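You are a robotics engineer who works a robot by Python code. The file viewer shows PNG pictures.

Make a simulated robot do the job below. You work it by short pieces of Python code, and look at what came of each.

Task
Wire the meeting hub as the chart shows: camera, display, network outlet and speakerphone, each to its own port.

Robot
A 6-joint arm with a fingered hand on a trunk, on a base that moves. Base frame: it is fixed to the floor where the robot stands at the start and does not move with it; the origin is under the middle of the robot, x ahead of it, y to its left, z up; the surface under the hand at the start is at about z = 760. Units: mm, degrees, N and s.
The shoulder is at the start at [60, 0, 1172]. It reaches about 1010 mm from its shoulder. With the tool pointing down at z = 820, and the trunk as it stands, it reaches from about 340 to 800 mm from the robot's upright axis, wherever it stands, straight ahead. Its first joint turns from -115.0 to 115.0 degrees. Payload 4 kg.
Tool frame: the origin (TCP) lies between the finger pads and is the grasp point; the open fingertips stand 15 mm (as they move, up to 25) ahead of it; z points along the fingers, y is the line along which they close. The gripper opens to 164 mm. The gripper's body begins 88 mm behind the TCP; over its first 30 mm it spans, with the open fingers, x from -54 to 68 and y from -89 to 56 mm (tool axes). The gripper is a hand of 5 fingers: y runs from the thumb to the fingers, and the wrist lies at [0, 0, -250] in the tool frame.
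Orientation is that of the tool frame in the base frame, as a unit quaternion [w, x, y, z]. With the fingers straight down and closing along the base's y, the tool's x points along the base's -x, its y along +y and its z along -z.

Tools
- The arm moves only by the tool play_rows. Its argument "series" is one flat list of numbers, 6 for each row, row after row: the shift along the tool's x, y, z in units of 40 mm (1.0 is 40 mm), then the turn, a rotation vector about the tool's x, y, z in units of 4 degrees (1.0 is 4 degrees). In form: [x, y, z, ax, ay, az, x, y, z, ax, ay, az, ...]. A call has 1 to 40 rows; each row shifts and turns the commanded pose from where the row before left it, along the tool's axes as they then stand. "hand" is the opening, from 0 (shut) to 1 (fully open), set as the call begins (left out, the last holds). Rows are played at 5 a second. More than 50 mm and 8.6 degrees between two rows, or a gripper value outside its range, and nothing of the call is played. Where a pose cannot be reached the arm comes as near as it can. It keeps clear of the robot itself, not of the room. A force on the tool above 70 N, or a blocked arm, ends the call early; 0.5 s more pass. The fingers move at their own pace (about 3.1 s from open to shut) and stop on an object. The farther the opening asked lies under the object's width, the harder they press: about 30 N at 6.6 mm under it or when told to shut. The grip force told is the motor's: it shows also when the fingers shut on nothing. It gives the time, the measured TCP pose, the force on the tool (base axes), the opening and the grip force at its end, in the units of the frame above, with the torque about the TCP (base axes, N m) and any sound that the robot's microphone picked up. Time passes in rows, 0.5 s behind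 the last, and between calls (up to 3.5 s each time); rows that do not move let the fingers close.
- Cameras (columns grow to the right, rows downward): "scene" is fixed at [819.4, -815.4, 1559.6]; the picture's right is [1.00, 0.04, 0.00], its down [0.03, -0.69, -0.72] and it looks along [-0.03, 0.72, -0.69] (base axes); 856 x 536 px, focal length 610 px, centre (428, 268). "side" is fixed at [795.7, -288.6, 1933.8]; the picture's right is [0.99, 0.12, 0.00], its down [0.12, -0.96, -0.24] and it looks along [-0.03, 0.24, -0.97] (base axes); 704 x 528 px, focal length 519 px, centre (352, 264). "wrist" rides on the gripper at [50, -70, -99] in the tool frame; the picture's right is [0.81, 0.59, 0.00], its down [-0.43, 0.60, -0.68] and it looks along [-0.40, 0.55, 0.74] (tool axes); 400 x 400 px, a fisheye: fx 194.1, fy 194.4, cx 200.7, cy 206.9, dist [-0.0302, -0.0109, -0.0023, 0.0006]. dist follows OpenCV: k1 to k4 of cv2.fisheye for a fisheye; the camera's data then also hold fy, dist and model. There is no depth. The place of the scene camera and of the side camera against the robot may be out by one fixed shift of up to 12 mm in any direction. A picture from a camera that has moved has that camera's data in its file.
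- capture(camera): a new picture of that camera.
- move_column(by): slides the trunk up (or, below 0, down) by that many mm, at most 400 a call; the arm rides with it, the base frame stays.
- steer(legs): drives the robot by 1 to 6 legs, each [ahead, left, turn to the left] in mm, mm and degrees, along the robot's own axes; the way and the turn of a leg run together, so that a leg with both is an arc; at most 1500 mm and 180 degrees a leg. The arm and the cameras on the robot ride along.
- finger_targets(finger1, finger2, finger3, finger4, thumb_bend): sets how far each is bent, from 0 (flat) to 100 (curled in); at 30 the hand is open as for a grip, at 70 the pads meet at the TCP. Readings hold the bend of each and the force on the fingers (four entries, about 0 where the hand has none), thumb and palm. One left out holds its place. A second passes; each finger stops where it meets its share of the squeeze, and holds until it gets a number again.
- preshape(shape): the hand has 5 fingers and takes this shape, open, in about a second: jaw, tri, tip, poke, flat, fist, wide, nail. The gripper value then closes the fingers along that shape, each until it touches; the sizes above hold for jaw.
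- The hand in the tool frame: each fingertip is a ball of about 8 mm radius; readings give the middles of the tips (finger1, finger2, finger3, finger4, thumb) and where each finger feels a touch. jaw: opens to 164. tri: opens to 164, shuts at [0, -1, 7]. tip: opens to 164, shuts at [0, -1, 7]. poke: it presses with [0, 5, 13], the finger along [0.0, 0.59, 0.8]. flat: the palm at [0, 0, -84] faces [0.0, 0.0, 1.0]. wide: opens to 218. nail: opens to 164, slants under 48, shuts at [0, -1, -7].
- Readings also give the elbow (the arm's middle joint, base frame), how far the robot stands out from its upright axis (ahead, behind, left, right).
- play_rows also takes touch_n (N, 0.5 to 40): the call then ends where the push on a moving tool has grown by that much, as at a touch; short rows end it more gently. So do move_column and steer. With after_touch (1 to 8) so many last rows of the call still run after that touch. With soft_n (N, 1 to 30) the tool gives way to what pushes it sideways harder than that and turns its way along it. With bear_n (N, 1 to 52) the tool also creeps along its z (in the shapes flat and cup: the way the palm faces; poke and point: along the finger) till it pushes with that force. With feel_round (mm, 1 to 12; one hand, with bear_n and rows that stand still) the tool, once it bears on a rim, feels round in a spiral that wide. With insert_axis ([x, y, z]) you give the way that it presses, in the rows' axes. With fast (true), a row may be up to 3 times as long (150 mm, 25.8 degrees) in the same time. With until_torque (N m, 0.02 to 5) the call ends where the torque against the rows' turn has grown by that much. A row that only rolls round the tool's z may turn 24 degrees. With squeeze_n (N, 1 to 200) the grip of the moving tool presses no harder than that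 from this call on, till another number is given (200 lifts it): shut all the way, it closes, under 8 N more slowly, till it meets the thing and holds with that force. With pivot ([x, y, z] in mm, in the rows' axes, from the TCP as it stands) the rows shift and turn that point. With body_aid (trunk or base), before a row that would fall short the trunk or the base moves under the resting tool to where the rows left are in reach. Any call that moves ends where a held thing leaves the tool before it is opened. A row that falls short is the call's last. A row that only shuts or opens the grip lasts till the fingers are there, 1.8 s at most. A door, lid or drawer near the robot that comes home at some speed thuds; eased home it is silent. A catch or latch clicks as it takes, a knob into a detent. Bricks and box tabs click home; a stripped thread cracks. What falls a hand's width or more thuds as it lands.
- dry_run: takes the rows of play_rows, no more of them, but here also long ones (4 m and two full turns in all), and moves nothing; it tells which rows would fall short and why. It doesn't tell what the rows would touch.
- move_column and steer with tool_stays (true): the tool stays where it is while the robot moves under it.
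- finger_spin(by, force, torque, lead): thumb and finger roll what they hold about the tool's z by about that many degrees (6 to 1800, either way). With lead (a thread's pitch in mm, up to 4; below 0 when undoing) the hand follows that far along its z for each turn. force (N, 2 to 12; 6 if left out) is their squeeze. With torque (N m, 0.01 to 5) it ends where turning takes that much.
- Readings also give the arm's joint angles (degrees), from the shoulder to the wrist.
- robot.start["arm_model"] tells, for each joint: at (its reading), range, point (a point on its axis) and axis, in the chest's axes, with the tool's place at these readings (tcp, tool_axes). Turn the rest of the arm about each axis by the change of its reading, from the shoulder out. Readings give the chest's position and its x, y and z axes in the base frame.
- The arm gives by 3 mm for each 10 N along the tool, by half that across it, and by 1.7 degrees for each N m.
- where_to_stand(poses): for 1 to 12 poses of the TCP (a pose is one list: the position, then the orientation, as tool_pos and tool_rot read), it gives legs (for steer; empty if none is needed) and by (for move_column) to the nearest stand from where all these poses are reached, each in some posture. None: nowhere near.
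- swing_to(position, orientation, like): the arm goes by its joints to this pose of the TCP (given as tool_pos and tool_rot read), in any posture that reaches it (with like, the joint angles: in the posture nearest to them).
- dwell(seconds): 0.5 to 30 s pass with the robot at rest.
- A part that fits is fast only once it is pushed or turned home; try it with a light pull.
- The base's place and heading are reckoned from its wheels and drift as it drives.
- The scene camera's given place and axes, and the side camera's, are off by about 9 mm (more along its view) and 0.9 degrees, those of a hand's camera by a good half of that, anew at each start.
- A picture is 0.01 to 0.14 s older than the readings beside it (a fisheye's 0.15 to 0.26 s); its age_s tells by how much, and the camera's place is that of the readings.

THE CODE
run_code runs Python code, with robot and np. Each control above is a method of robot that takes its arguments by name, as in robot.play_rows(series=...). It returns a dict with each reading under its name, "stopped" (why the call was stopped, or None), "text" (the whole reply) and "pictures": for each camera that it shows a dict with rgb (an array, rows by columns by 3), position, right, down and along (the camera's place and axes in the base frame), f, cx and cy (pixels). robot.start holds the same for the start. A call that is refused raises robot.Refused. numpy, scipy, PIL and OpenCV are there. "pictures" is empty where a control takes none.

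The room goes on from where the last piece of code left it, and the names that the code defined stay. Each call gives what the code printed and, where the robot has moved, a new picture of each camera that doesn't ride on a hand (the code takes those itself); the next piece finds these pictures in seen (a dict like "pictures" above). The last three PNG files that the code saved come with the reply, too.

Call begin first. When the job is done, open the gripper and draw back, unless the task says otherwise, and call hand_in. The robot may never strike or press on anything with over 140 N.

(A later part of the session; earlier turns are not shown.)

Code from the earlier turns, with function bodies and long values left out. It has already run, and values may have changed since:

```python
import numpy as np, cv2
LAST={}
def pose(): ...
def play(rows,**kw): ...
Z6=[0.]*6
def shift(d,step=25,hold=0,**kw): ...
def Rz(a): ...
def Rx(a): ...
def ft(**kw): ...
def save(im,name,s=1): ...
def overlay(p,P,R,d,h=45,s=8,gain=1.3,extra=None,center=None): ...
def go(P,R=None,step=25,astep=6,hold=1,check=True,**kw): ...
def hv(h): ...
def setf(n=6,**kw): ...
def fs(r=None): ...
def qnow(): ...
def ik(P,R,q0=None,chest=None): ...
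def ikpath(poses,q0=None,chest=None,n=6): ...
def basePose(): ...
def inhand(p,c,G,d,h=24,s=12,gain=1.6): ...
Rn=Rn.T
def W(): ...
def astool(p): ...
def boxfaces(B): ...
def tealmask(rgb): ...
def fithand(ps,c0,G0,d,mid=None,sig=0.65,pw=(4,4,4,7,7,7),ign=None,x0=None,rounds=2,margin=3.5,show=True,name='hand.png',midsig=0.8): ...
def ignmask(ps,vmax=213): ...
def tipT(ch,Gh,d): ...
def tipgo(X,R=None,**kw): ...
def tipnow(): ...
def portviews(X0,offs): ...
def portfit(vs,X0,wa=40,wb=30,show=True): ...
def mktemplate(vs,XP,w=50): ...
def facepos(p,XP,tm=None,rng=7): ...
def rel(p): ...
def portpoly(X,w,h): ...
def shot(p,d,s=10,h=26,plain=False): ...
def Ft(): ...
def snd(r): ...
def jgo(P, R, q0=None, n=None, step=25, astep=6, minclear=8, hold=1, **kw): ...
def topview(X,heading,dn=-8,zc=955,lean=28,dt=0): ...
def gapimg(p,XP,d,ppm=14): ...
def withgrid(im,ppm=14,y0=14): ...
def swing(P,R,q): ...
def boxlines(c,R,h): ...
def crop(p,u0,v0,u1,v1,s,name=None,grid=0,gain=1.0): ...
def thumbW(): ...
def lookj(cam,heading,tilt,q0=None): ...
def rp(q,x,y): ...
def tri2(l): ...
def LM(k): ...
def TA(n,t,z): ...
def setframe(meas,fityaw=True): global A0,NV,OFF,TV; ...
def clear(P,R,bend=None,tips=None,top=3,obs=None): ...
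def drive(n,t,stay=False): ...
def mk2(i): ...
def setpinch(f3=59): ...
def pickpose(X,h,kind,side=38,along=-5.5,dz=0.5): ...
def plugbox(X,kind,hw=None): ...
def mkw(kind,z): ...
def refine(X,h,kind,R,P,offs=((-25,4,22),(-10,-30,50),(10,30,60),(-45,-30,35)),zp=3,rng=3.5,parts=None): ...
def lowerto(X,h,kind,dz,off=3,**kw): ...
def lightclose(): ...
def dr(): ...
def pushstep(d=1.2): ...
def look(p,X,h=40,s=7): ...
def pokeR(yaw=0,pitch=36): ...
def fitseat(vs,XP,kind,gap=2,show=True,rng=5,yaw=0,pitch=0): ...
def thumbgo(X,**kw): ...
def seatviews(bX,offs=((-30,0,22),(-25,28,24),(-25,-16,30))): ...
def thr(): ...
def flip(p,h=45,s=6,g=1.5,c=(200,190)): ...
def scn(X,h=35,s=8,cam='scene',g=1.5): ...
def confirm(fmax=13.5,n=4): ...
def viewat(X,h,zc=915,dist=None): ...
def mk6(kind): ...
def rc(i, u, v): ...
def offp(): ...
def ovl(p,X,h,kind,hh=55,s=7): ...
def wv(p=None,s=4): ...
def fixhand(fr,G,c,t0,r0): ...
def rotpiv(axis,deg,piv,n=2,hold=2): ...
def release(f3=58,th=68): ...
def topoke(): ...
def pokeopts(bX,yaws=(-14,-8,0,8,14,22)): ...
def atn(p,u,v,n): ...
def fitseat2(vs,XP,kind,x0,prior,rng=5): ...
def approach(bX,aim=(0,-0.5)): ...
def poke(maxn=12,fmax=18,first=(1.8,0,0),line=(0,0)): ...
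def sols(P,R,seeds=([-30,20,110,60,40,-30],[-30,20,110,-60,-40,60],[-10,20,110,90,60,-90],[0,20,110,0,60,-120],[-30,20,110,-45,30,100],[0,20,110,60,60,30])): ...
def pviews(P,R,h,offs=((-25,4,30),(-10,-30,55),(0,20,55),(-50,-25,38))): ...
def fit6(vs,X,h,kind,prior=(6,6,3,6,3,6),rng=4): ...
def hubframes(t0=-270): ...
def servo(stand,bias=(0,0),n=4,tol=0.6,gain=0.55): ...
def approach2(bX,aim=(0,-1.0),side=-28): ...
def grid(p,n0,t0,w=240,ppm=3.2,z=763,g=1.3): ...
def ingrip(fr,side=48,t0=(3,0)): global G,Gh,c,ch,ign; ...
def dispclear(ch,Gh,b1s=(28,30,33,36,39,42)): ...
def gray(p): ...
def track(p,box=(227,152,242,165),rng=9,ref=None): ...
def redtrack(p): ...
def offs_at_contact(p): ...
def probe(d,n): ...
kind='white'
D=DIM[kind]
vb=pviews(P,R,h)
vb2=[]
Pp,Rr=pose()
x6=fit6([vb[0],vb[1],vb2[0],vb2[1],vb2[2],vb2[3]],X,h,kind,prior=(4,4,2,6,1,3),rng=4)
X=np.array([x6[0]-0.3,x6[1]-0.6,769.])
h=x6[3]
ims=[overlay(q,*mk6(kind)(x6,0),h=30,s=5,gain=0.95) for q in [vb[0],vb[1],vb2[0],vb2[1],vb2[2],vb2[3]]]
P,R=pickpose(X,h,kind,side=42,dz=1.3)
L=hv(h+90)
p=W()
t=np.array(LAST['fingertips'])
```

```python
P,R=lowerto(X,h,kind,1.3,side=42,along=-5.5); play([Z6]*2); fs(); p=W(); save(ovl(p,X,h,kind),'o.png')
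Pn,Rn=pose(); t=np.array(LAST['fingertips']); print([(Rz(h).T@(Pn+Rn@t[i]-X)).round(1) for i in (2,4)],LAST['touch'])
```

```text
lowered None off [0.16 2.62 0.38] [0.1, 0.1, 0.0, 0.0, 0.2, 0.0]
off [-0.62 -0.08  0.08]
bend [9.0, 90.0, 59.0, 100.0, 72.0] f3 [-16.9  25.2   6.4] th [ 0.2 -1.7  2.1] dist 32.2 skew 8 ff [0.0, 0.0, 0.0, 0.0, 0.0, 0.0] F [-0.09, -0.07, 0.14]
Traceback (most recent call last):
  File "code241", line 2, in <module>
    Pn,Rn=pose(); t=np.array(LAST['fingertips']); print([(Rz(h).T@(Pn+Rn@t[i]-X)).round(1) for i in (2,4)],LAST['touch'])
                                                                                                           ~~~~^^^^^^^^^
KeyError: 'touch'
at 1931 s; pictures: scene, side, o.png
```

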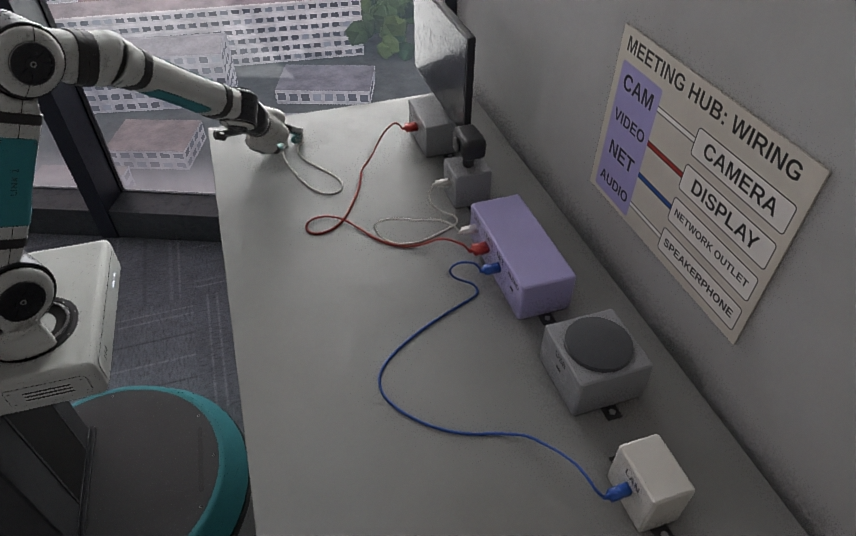

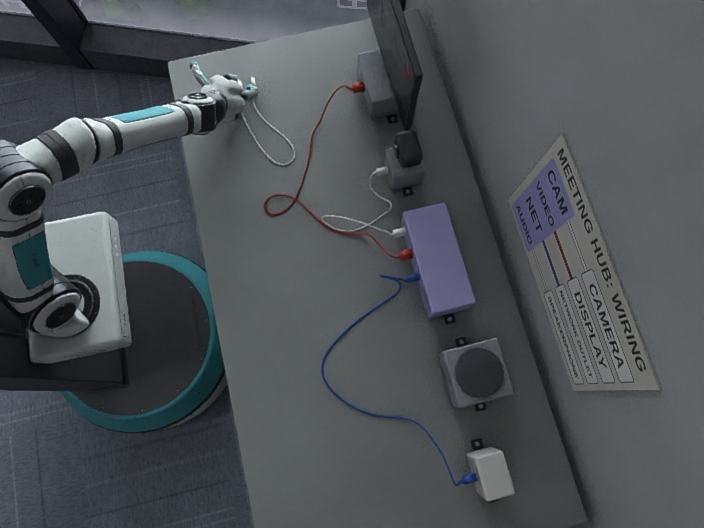

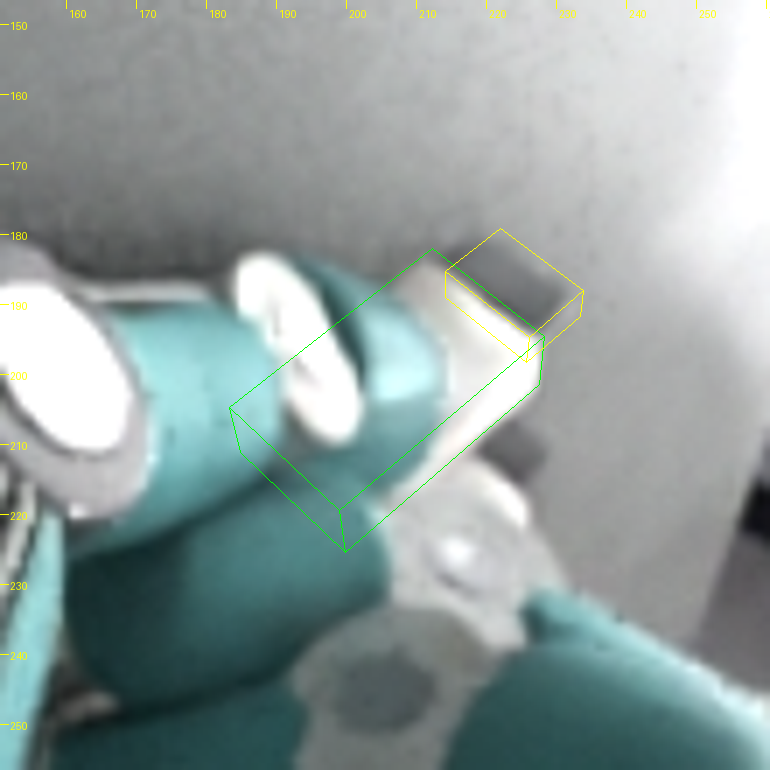

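```python
ims=[wv()]
lightclose(); ims.append(wv())
play([Z6],squeeze_n=30); r=ft(finger3=74,thumb_bend=73); fs(); ims.append(wv())
play([Z6]*3); fs(); print(LAST.get('touch'))
save(np.hstack(ims),'w.png')
```

```text
bend [9.0, 89.0, 62.0, 100.0, 73.0] f3 [-12.6  17.5   9.3] th [ 0.3 -1.1  2.2] dist 23.7 skew 17 ff [0.0, 0.0, 1.0, 0.0, 0.3, 0.1] F [-0.2, -0.16, -0.04]
bend [9.0, 89.0, 63.0, 100.0, 74.0] f3 [-11.5  15.8   9.4] th [-0.4 -0.2  1.2] dist 21.1 skew 23 ff [0.0, 0.0, 6.5, 0.1, 4.4, 0.0] F [0.42, -0.56, 2.19]
bend [9.0, 89.0, 65.0, 100.0, 69.0] f3 [-9.2 14.2  8.9] th [ 0.4 -3.7  1.2] dist 21.7 skew 21 ff [0.0, 0.0, 4.0, 0.0, 2.8, 0.0] F [0.55, -0.08, 1.77]
bend [9.0, 90.0, 71.0, 100.0, 70.0] f3 [-2.6  8.1  4.1] th [ -0.5 -10.9   6.9] dist 19.3 skew -8 ff [0.1, 0.1, 10.8, 0.0, 24.5, 0.0] F [3.86, 1.15, 12.4]
bend [9.0, 90.0, 73.0, 100.0, 70.0] f3 [-1.3  4.   2.5] th [ -0.4 -16.    8.1] dist 20.8 skew -16 ff [0.1, 0.1, 5.1, 0.1, 12.4, 0.1] F [-0.51, -3.3, 12.74]
[None, None, [-2.6, -0.8, 6.5], None, [-3.0, -17.5, 10.1]]
at 1939 s; pictures: scene, side, w.png
```

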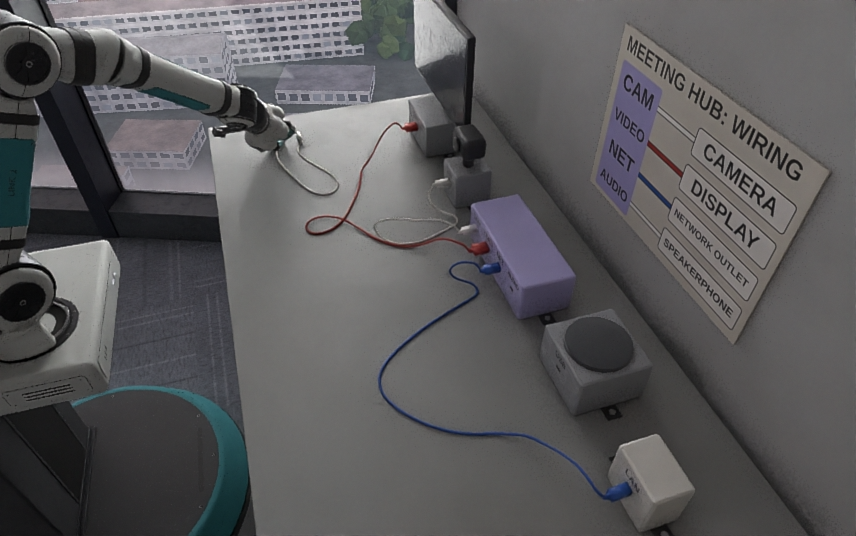

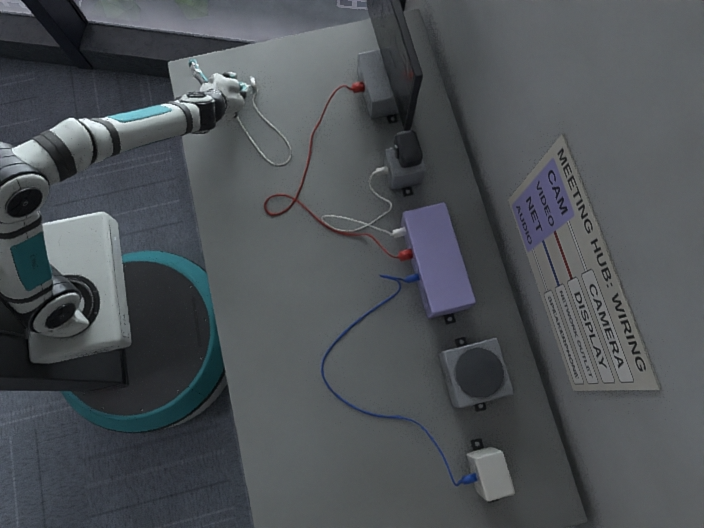

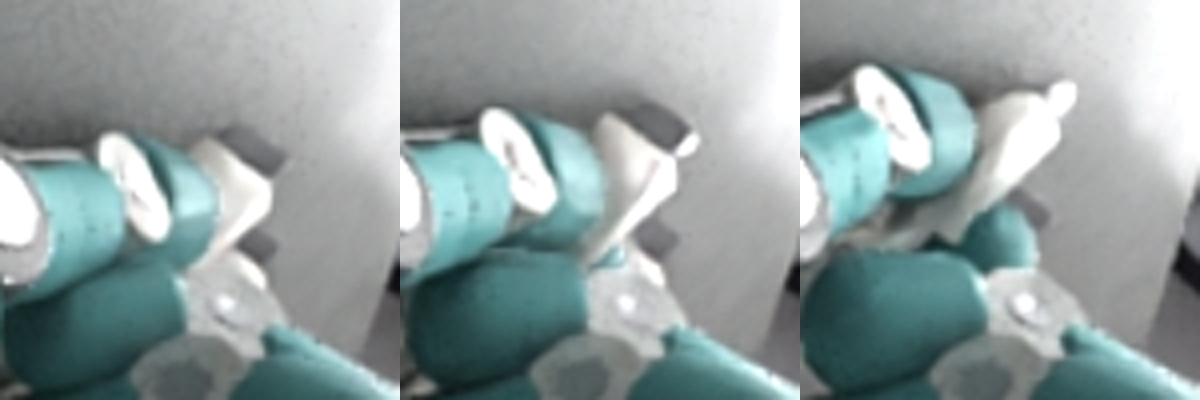

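```python
ims=[wv()]
for i in range(3):
    r=shift(np.array([0,0,2.5]),step=1.3,hold=3); fs(); print(LAST.get('touch')); ims.append(wv())
save(np.hstack(ims),'w.png')
```

```text
bend [9.0, 90.0, 72.0, 100.0, 74.0] f3 [0.1 6.8 2.5] th [ -0.1 -12.7   9.4] dist 20.7 skew -19 ff [0.0, 0.0, 7.3, 0.1, 11.0, 0.1] F [0.31, 1.62, 3.2]
[None, None, [-1.3, 2.0, 8.7], None, [-2.0, -9.0, 11.5]]
bend [9.0, 90.0, 73.0, 100.0, 70.0] f3 [1.5 4.7 1.2] th [  0.  -14.1  10.3] dist 20.9 skew -26 ff [0.1, 0.0, 9.1, 0.0, 9.9, 0.0] F [0.31, 0.41, 1.63]
[None, None, [0.1, -0.3, 7.7], None, [0.0, -10.2, 9.9]]
bend [9.0, 90.0, 73.0, 100.0, 70.0] f3 [1.5 4.7 1.2] th [  0.  -14.1  10.3] dist 20.9 skew -26 ff [0.0, 0.1, 8.8, 0.0, 9.0, 0.0] F [-0.28, 0.06, 0.2]
[None, None, [0.4, -0.3, 7.9], None, [-0.8, -8.2, 9.0]]
at 1942 s; pictures: scene, side, w.png
```

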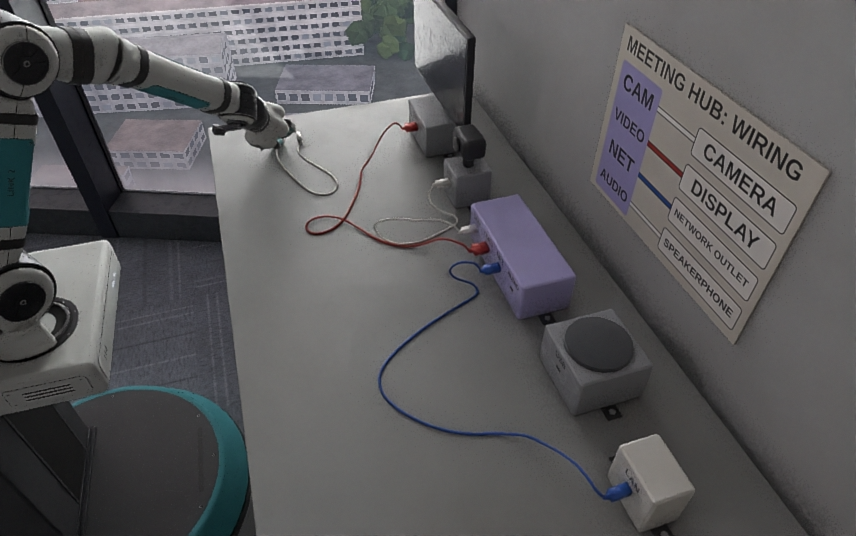

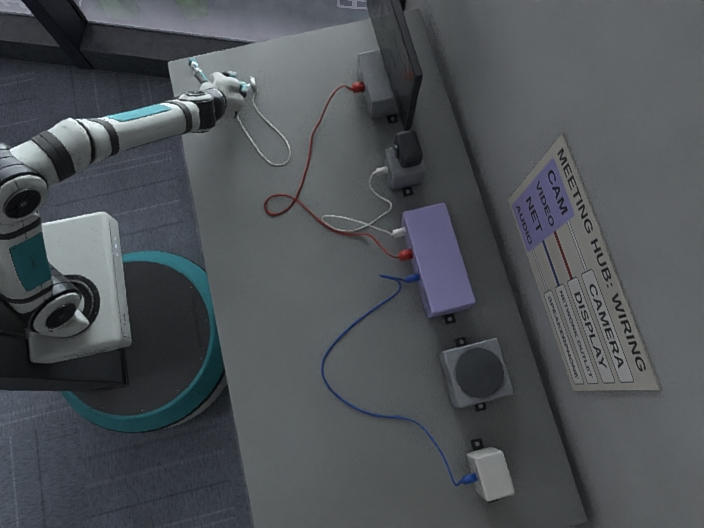

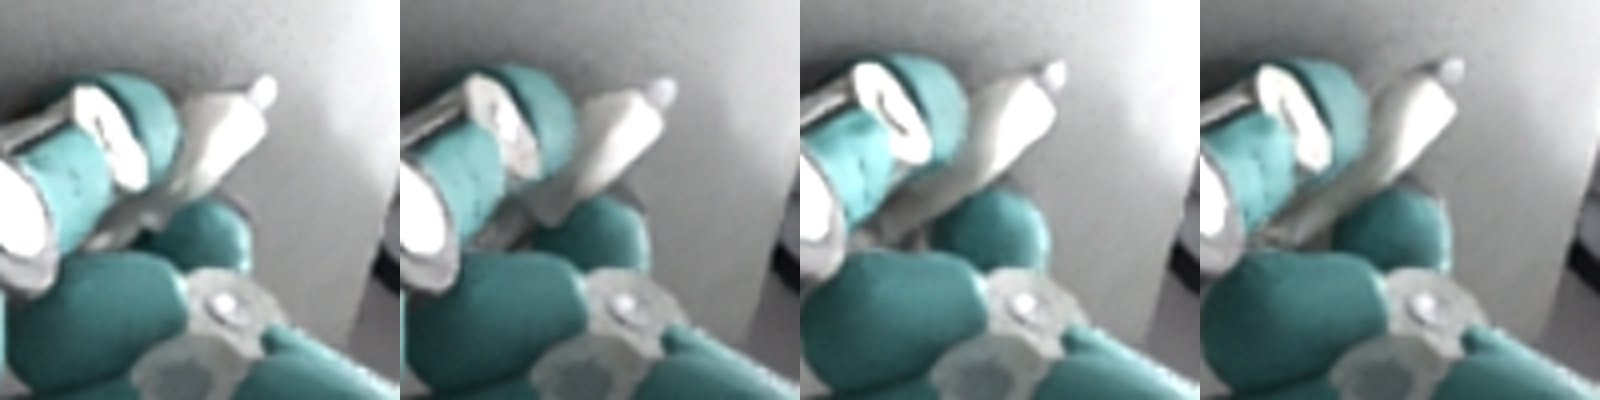

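```python
ims=[]
for kw in (dict(thumb_bend=74.5),dict(thumb_bend=76),dict(finger3=72.5)):
    r=ft(**kw); play([Z6]*2); print(kw); fs(); ims.append(wv())
    if LAST['finger forces'][2]<3: break
save(np.hstack(ims),'w.png')
```

```text
{'thumb_bend': 74.5}
bend [9.0, 90.0, 74.0, 100.0, 70.0] f3 [3.2 5.  0.3] th [  0.1 -13.6   9.3] dist 20.9 skew -26 ff [0.1, 0.1, 10.2, 0.0, 10.2, 0.0] F [0.16, 0.21, 0.68]
{'thumb_bend': 76}
bend [9.0, 90.0, 74.0, 100.0, 70.0] f3 [ 4.5  4.6 -1.4] th [  1.  -11.6   8.7] dist 19.4 skew -31 ff [0.0, 0.1, 11.5, 0.0, 11.7, 0.0] F [0.57, 0.07, -0.24]
{'finger3': 72.5}
bend [9.0, 90.0, 71.0, 100.0, 73.0] f3 [-3.7  4.8  4.2] th [  0.2 -12.1   9.2] dist 18.1 skew -16 ff [0.0, 0.0, 3.9, 0.1, 0.0, 0.0] F [-0.27, 0.28, 3.57]
at 1949 s; pictures: scene, side, w.png
```

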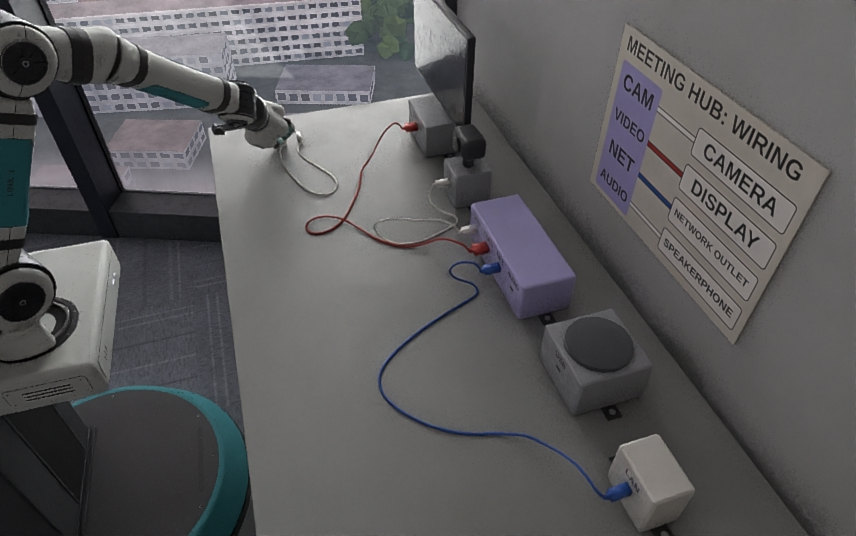

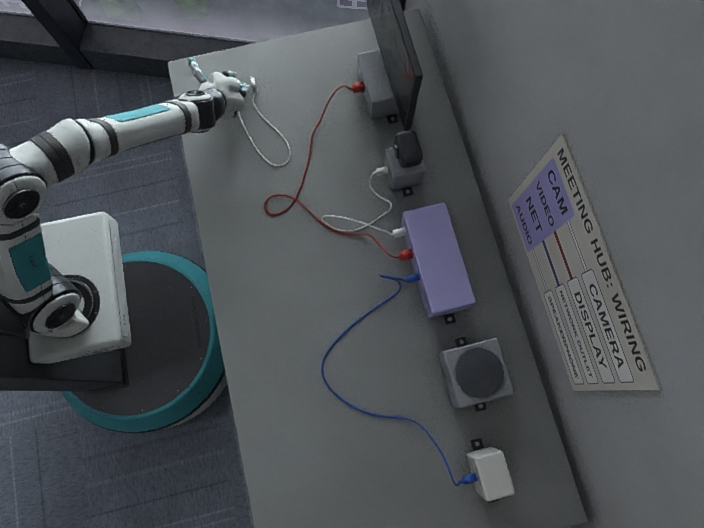

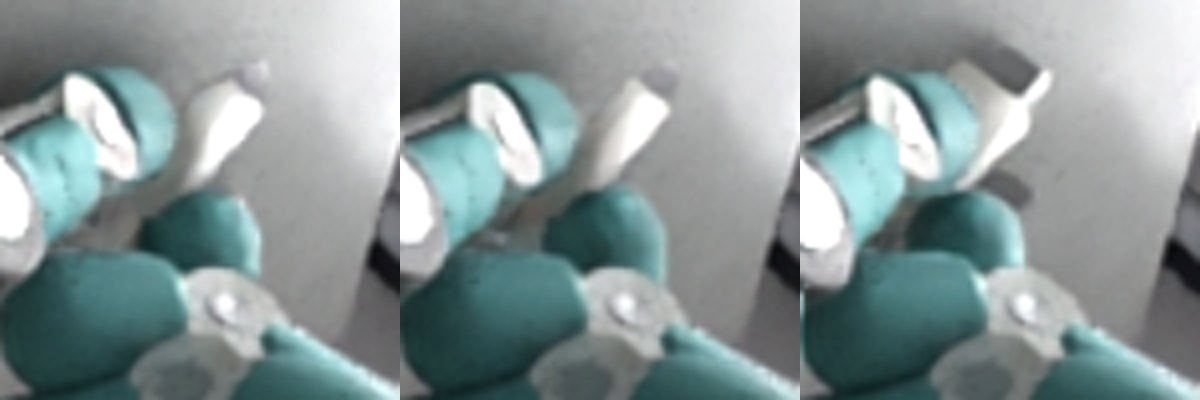

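```python
r=shift(np.array([0,0,30.]),step=2,hold=2); fs(); im0=wv()
r=shift(np.array([0,0,25.]),step=10,hold=1)
play([Z6],squeeze_n=200); setf(finger3=52,thumb_bend=60); setf(thumb_bend=72,finger3=59); fs()
X=X+hv(h+90)*7; P,R=pickpose(X,h,kind,side=42,dz=1.3)
vb=pviews(P,R,h,offs=((-25,4,35),(-10,-30,55),(-50,-25,38)))
Rr=Rz(h)@Rx(30)@Rz(-h)@R
for o in ((-25,-35,55),(-25,-70,45)):
    jgo(P+Rz(h)@np.array(o,float),Rr,q0=np.array([-37,15,103,45,31,-24.]),hold=4); vb.append(W())
save(np.hstack([overlay(q,X,Rz(h)@Rx(-90),D,h=36,s=5,gain=0.9) for q in vb]),'raw.png')
```

```text
bend [9.0, 90.0, 72.0, 100.0, 73.0] f3 [-3.4  3.4  4.5] th [  0.2 -12.1   9.2] dist 16.6 skew -16 ff [0.0, 0.1, 0.0, 0.0, 0.0, 0.0] F [0.54, -0.47, -0.16]
bend [9.0, 90.0, 59.0, 100.0, 73.0] f3 [-18.5  25.1   6.3] th [ 0.1 -3.3  4.1] dist 34.0 skew 4 ff [0.1, 0.0, 0.0, 0.0, 0.0, 0.1] F [0.18, -0.08, -0.11]
at 1970 s; pictures: scene, side, raw.png
```

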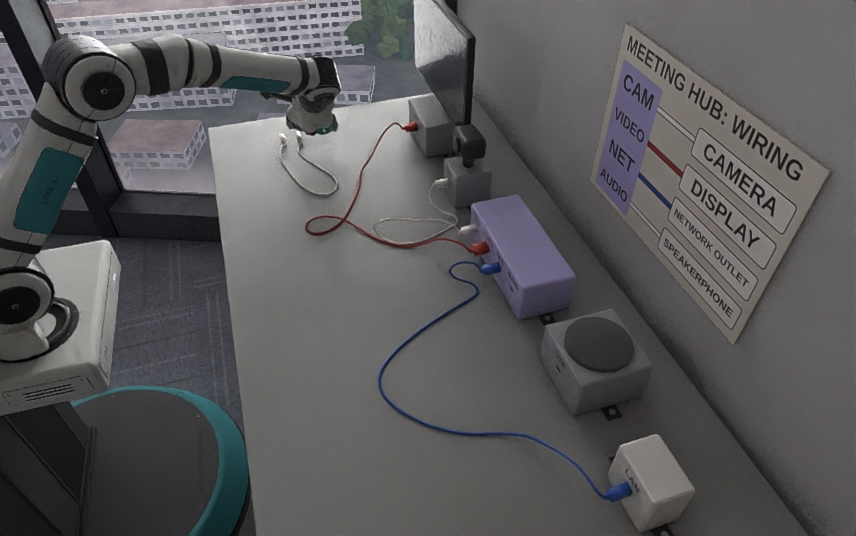

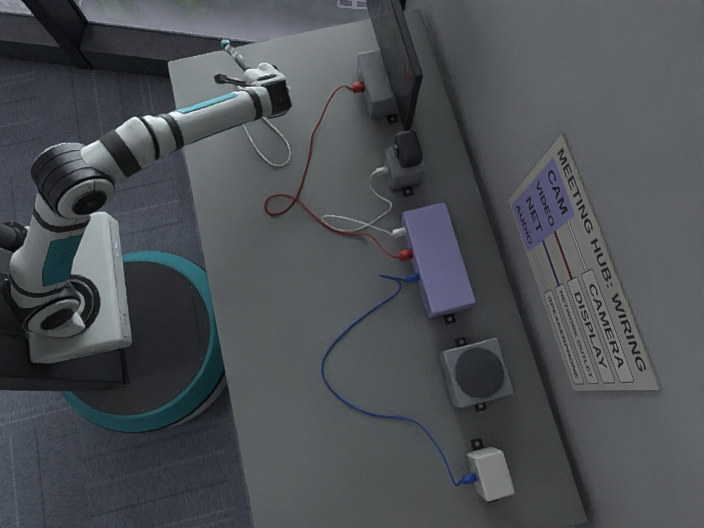

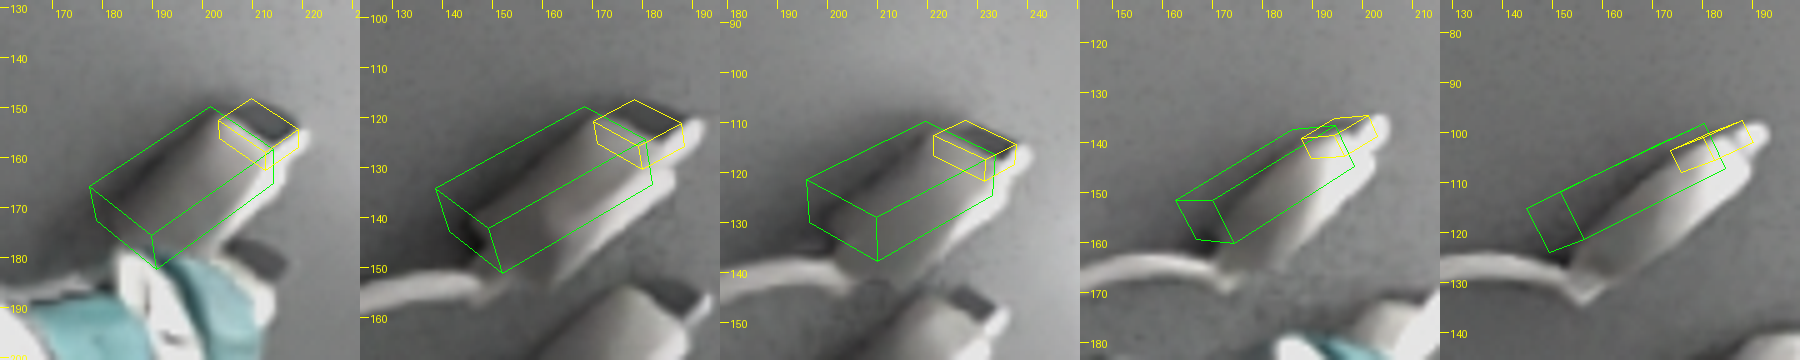

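```python
x6=fit6(vb,X-hv(h+90)*5,119,kind,prior=(4,4,0.7,6,1,3),rng=4)
x6=fit6(vb,np.r_[x6[:2],768.5],x6[3],kind,prior=(4,4,0.7,6,1,3),rng=3)
```

```text
n 260 med abs 0.38 rms 0.56
[419.67 444.68 768.94 120.53   0.68  -1.86] [551.68 264.07 768.94]
n 258 med abs 0.38 rms 0.55
[419.67 444.77 768.89 120.49   0.63  -1.93] [551.7  264.15 768.89]
at 1970 s; pictures: fit.png
```

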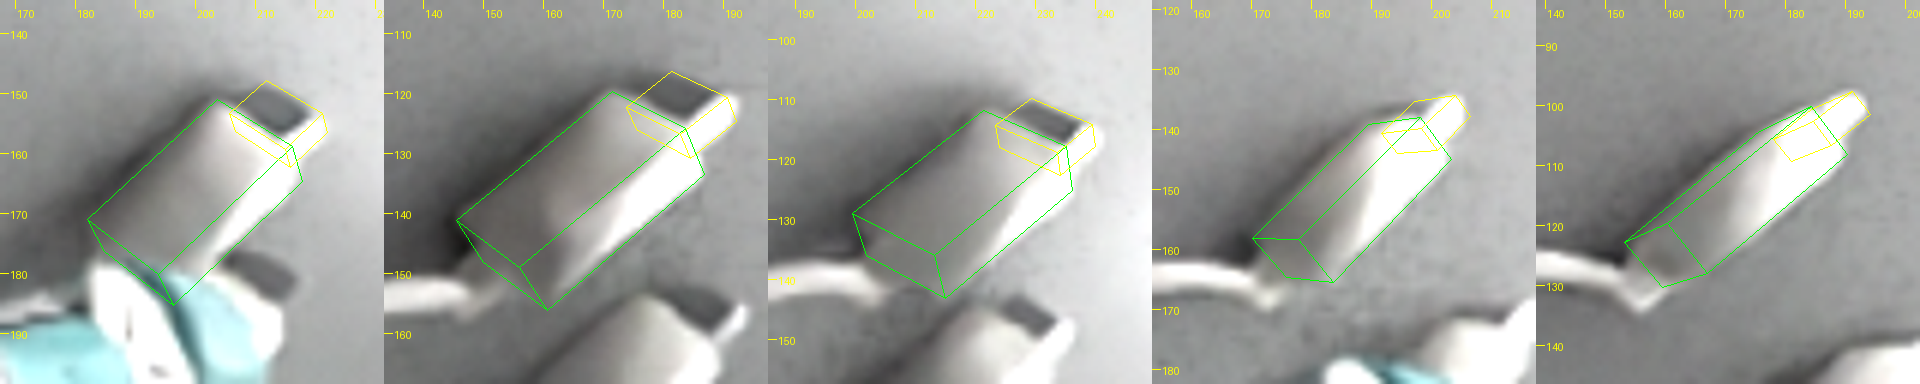

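```python
X=np.r_[x6[:2],769.]; h=x6[3]
P,R=pickpose(X,h,kind,side=42,dz=1.3)
jgo(P+[0,0,55],R,q0=np.array([-37,15,103,45,31,-24.]),hold=2); print(qnow())
P,R=lowerto(X,h,kind,1.3,side=42,along=-5.0); play([Z6]*2); fs(); p=W(); save(ovl(p,X,h,kind),'o.png')
Pn,Rn=pose(); t=np.array(LAST['fingertips']); print([(Rz(h).T@(Pn+Rn@t[i]-X)).round(1) for i in (2,4)])
ims=[wv()]
play([Z6],squeeze_n=12)
for b3 in (62,64,65.5):
    r=ft(finger3=b3); play([Z6]*2); fs(); ims.append(wv())
    if LAST['finger forces'][2]>3: break
save(np.hstack(ims),'w.png')
```

```text
[-33.9  20.8 101.2  54.8  37.5 -43.6]
lowered None off [-1.07  3.56  1.28] [0.0, 0.1, 0.3, 0.1, 0.1, 0.0]
off [ 1.37 -0.78 -1.32]
bend [9.0, 90.0, 59.0, 100.0, 73.0] f3 [-18.5  25.1   6.3] th [-0.3 -1.6  2.1] dist 32.6 skew 7 ff [0.0, 0.0, 0.0, 0.1, 0.9, 0.0] F [0.03, 0.18, 0.33]
[array([ -8.1, -22.8,   2.8]), array([-4.4,  9.5,  0.1])]
bend [0.0, 89.0, 62.0, 100.0, 74.0] f3 [-14.9  20.4   7.4] th [ 0.4 -1.1  2.7] dist 26.8 skew 10 ff [0.0, 0.1, 0.0, 0.0, 0.0, 0.0] F [0.2, 0.08, 0.07]
bend [0.0, 89.0, 64.0, 100.0, 73.0] f3 [-12.6  17.7   5.3] th [-0.3  0.2 -0.3] dist 22.1 skew 15 ff [0.1, 0.0, 1.8, 0.0, 1.8, 0.1] F [-0.07, 0.16, 0.26]
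bend [0.0, 89.0, 64.0, 100.0, 75.0] f3 [-12.   17.4   8.7] th [0.1 0.4 1.5] dist 22.1 skew 19 ff [0.0, 0.0, 6.2, 0.1, 4.3, 0.1] F [0.23, -0.2, 0.94]
at 1988 s; pictures: scene, side, o.png, w.png
```

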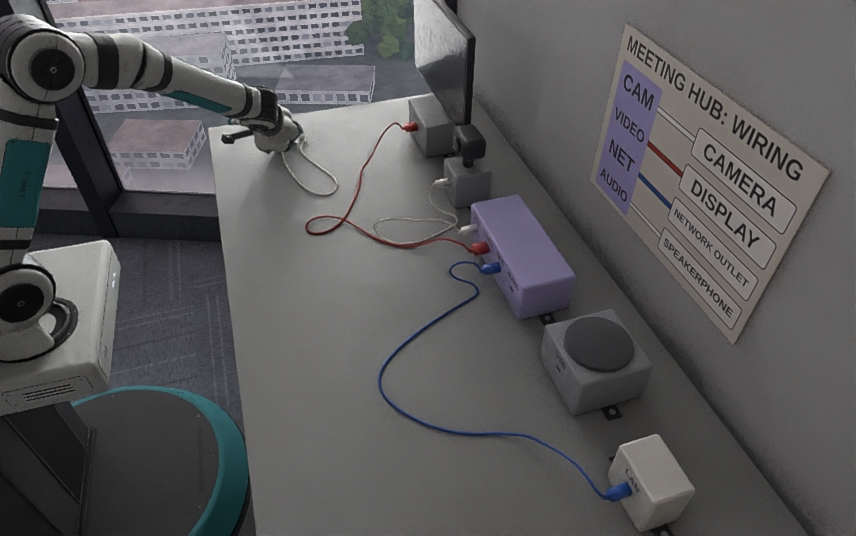

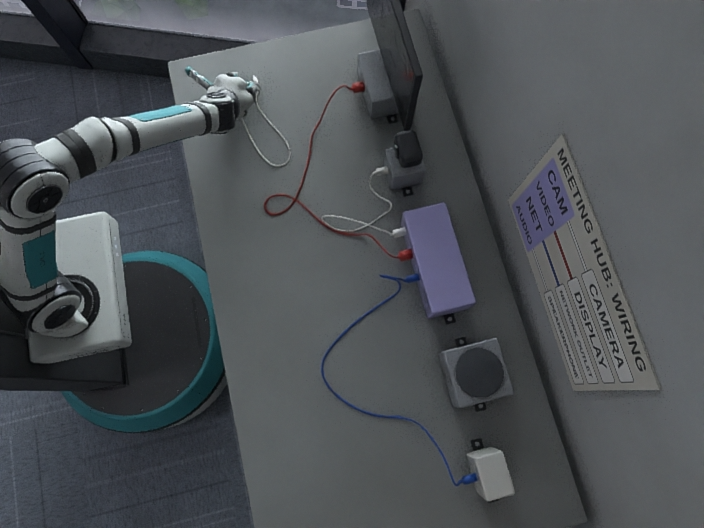

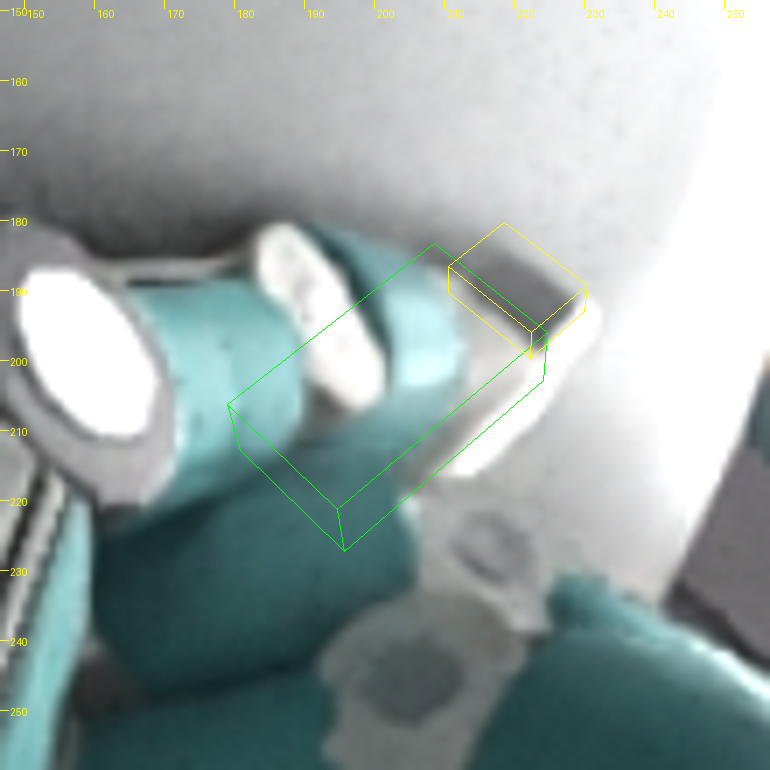

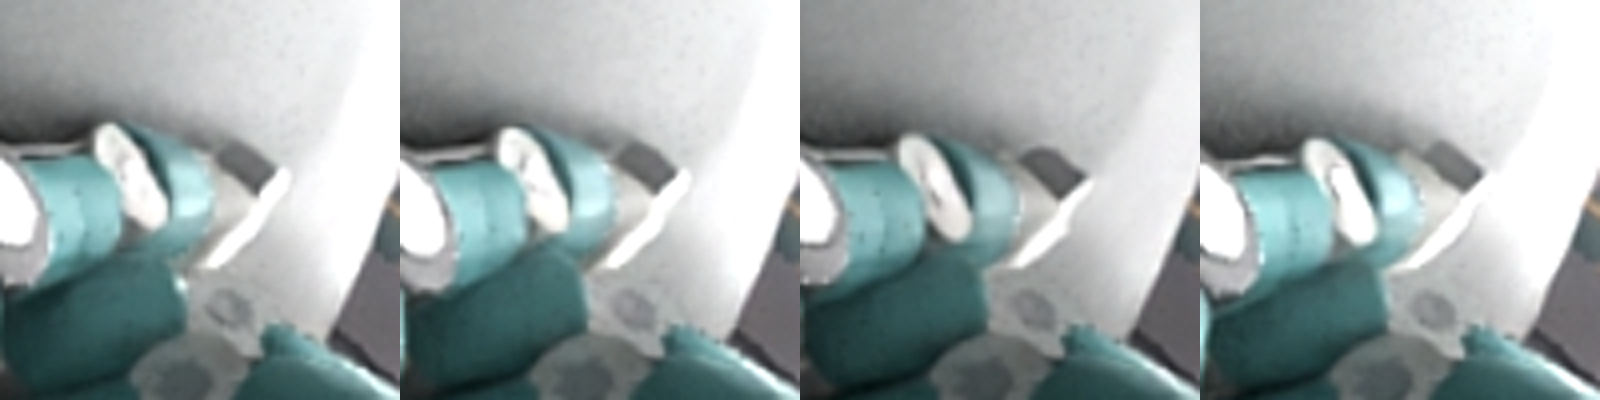

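```python
ims=[]
r=shift(np.array([0,0,3.]),step=1,hold=2); fs(); ims.append(wv())
play([Z6],squeeze_n=30); fs()
for kw in (dict(finger3=66.5,thumb_bend=75),dict(finger3=67.5,thumb_bend=75.5),dict(finger3=68.5,thumb_bend=76)):
    r=ft(**kw); play([Z6]*3); print(kw); fs(); ims.append(wv())
    t=np.array(LAST['fingertips']); m=t[2]-t[4]; sk=np.degrees(np.arcsin(m[2]/np.linalg.norm(m)))
    if LAST['finger forces'][2]>11 or sk<10 or sk>28 or LAST['finger forces'][2]<2: break
save(np.hstack(ims),'w.png'); print(LAST.get('touch'))
```

```text
bend [0.0, 89.0, 63.0, 100.0, 75.0] f3 [-12.6  16.1   8.1] th [0.1 0.4 1.5] dist 21.2 skew 18 ff [0.1, 0.1, 3.5, 0.0, 3.5, 0.0] F [0.03, 0.37, 0.11]
bend [0.0, 90.0, 66.0, 100.0, 69.0] f3 [-7.8 16.2  5.1] th [-0.3 -5.8  2.4] dist 23.4 skew 7 ff [0.0, 0.1, 1.9, 0.1, 1.9, 0.0] F [0.16, 0.03, -0.06]
{'finger3': 66.5, 'thumb_bend': 75}
bend [0.0, 90.0, 65.0, 100.0, 71.0] f3 [-6.2 16.9  7.6] th [ 0.6 -2.4  1.8] dist 21.3 skew 16 ff [0.0, 0.1, 5.4, 0.0, 5.3, 0.1] F [0.02, -0.07, -0.41]
{'finger3': 67.5, 'thumb_bend': 75.5}
bend [0.0, 90.0, 64.0, 100.0, 75.0] f3 [-14.4  12.    7.6] th [-0.1 -1.1  2. ] dist 20.2 skew 16 ff [0.1, 0.0, 10.8, 0.0, 7.8, 0.0] F [-0.49, 1.21, 3.88]
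{'finger3': 68.5, 'thumb_bend': 76}
bend [0.0, 91.0, 63.0, 100.0, 80.0] f3 [-4.4 22.3 10.2] th [-0.1  5.6 -5. ] dist 23.0 skew 41 ff [0.0, 0.0, 5.3, 0.0, 5.6, 0.0] F [0.08, 0.08, -0.05]
[None, None, [-4.5, 17.7, 5.3], None, [-2.0, 7.7, 0.3]]
at 1995 s; pictures: scene, side, w.png
```

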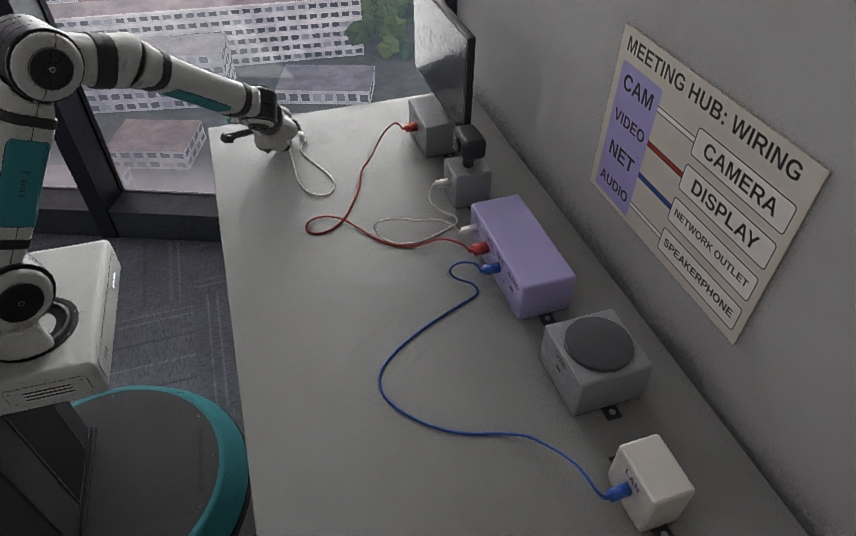

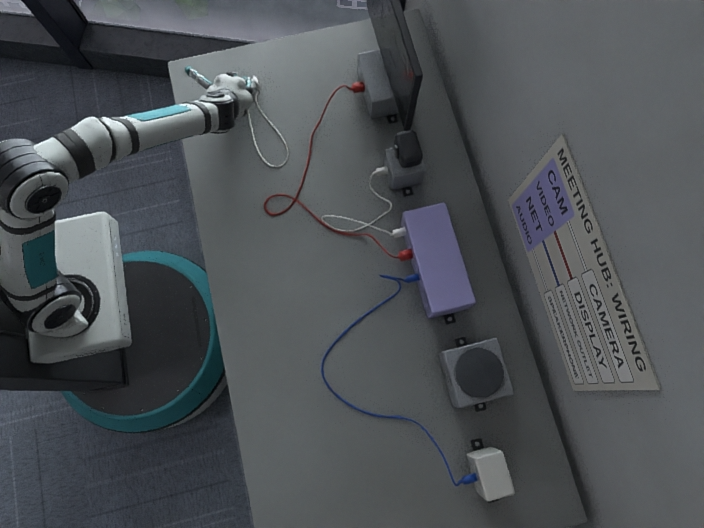

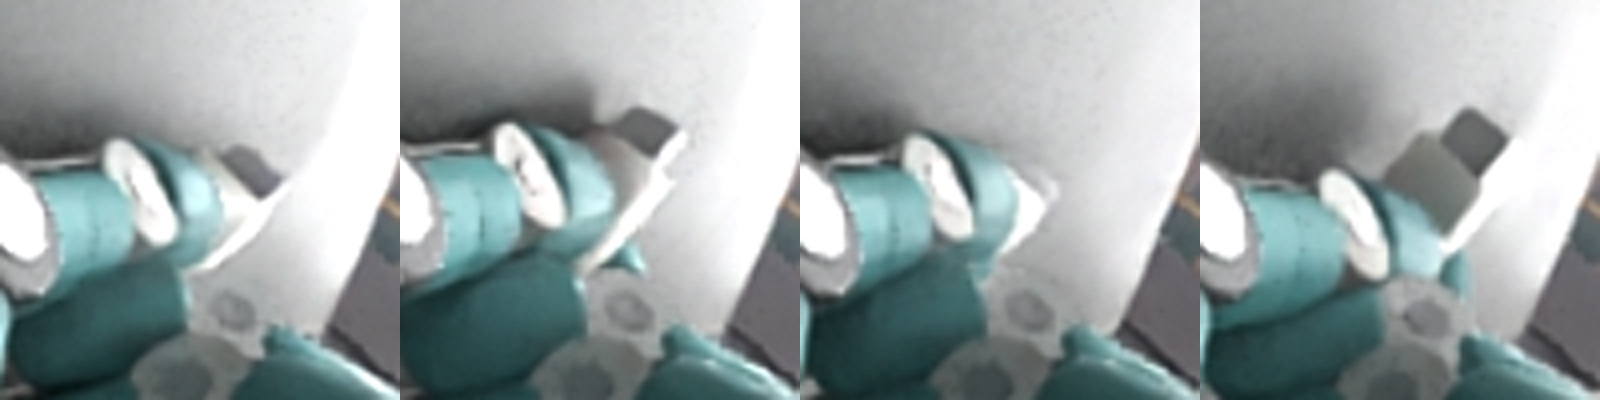

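```python
ims=[]
for i in range(5):
    play([Z6]); fs(); ims.append(wv(s=3))
save(np.hstack(ims),'w.png')
```

```text
bend [0.0, 91.0, 63.0, 100.0, 80.0] f3 [-4.4 22.3 10.2] th [-0.1  5.6 -5. ] dist 23.0 skew 41 ff [0.0, 0.1, 5.4, 0.1, 5.6, 0.1] F [0.01, 0.05, -0.79]
bend [0.0, 91.0, 63.0, 100.0, 80.0] f3 [-4.4 22.3 10.2] th [-0.1  5.6 -5. ] dist 23.0 skew 41 ff [0.1, 0.1, 5.2, 0.0, 5.5, 0.1] F [0.41, -0.13, -0.51]
bend [0.0, 91.0, 63.0, 100.0, 80.0] f3 [-4.4 22.3 10.2] th [-0.1  5.6 -5. ] dist 23.0 skew 41 ff [0.1, 0.0, 5.4, 0.0, 5.6, 0.1] F [-0.3, 0.3, -0.48]
bend [0.0, 91.0, 63.0, 100.0, 80.0] f3 [-4.4 22.3 10.2] th [-0.1  5.6 -5. ] dist 23.0 skew 41 ff [0.1, 0.0, 5.3, 0.0, 5.6, 0.0] F [-0.31, -0.26, 0.32]
bend [0.0, 91.0, 63.0, 100.0, 80.0] f3 [-4.4 22.3 10.2] th [-0.1  5.6 -5. ] dist 23.0 skew 41 ff [0.0, 0.0, 5.2, 0.0, 5.7, 0.0] F [0.21, 0.2, -0.04]
at 1997 s; pictures: scene, side, w.png
```

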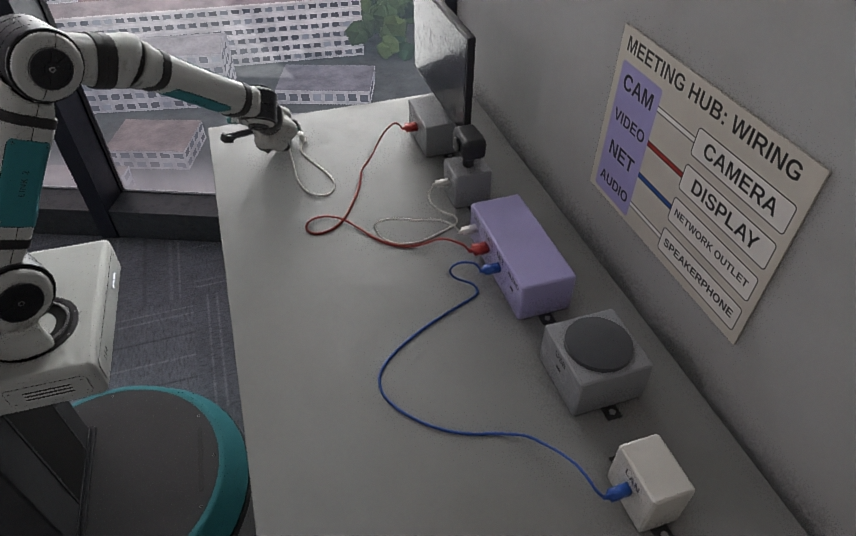

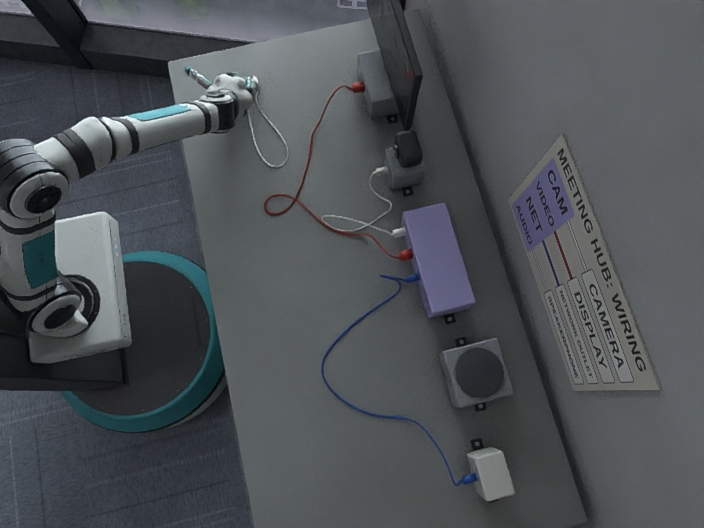

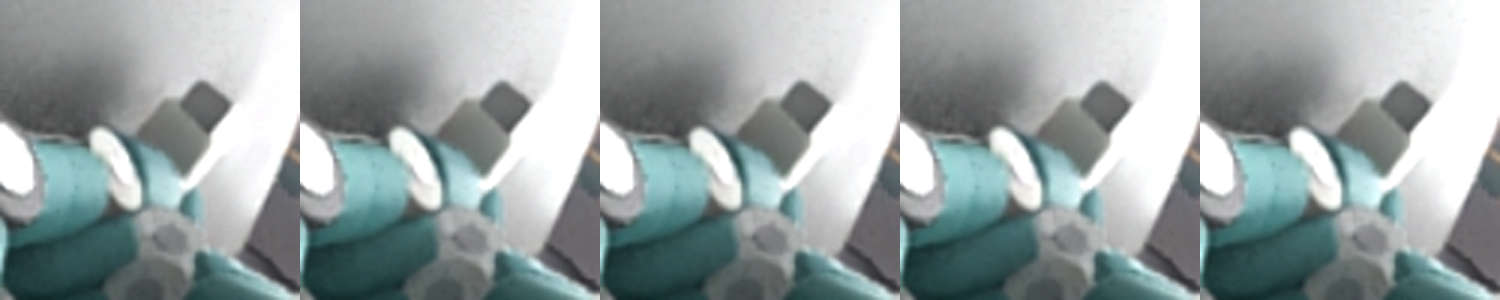

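```python
def skew():
    t=np.array(LAST['fingertips']); m=t[2]-t[4]; return np.degrees(np.arcsin(m[2]/np.linalg.norm(m)))
ims=[]
for kw in (dict(finger3=70.5),dict(finger3=72.5),dict(finger3=74)):
    r=ft(**kw); fs(); play([Z6]*3); print(kw); fs(); ims.append(wv())
    if LAST['finger forces'][2]>11 or skew()<22 or LAST['finger forces'][2]<2: break
save(np.hstack(ims),'w.png'); print(LAST.get('touch'))
```

```text
bend [0.0, 91.0, 63.0, 100.0, 76.0] f3 [-11.   16.2  11.2] th [-0.4  0.2  1.9] dist 21.3 skew 26 ff [0.1, 0.0, 5.8, 0.1, 5.3, 0.0] F [0.06, 0.31, 1.22]
{'finger3': 70.5}
bend [0.0, 91.0, 63.0, 100.0, 76.0] f3 [-11.   16.2  11.2] th [-0.4  0.2  1.9] dist 21.3 skew 26 ff [0.0, 0.0, 5.6, 0.0, 5.2, 0.1] F [0.23, 0.71, 2.09]
bend [0.0, 91.0, 62.0, 100.0, 76.0] f3 [-7.9 18.3 10.8] th [-0.4  2.4 -2.3] dist 21.9 skew 37 ff [0.0, 0.0, 10.3, 0.1, 10.3, 0.0] F [0.12, 0.15, 0.86]
{'finger3': 72.5}
bend [0.0, 91.0, 62.0, 100.0, 76.0] f3 [-7.7 19.  11.1] th [-0.4  2.4 -2.3] dist 22.5 skew 36 ff [0.0, 0.0, 10.2, 0.0, 10.1, 0.0] F [-0.51, -0.11, -0.22]
bend [0.0, 91.0, 62.0, 100.0, 75.0] f3 [-8.7 17.4 10.3] th [ 0.1  1.8 -1.3] dist 21.3 skew 33 ff [0.1, 0.0, 10.4, 0.1, 10.3, 0.1] F [-0.04, -0.08, 0.46]
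{'finger3': 74}
bend [0.0, 91.0, 62.0, 100.0, 75.0] f3 [-8.7 17.4 10.3] th [ 0.1  1.8 -1.3] dist 21.3 skew 33 ff [0.0, 0.1, 10.1, 0.0, 10.2, 0.1] F [0.31, -0.08, -0.04]
[None, None, [-6.8, 12.6, 9.2], None, [-4.1, 4.6, 6.4]]
at 2002 s; pictures: scene, side, w.png
```

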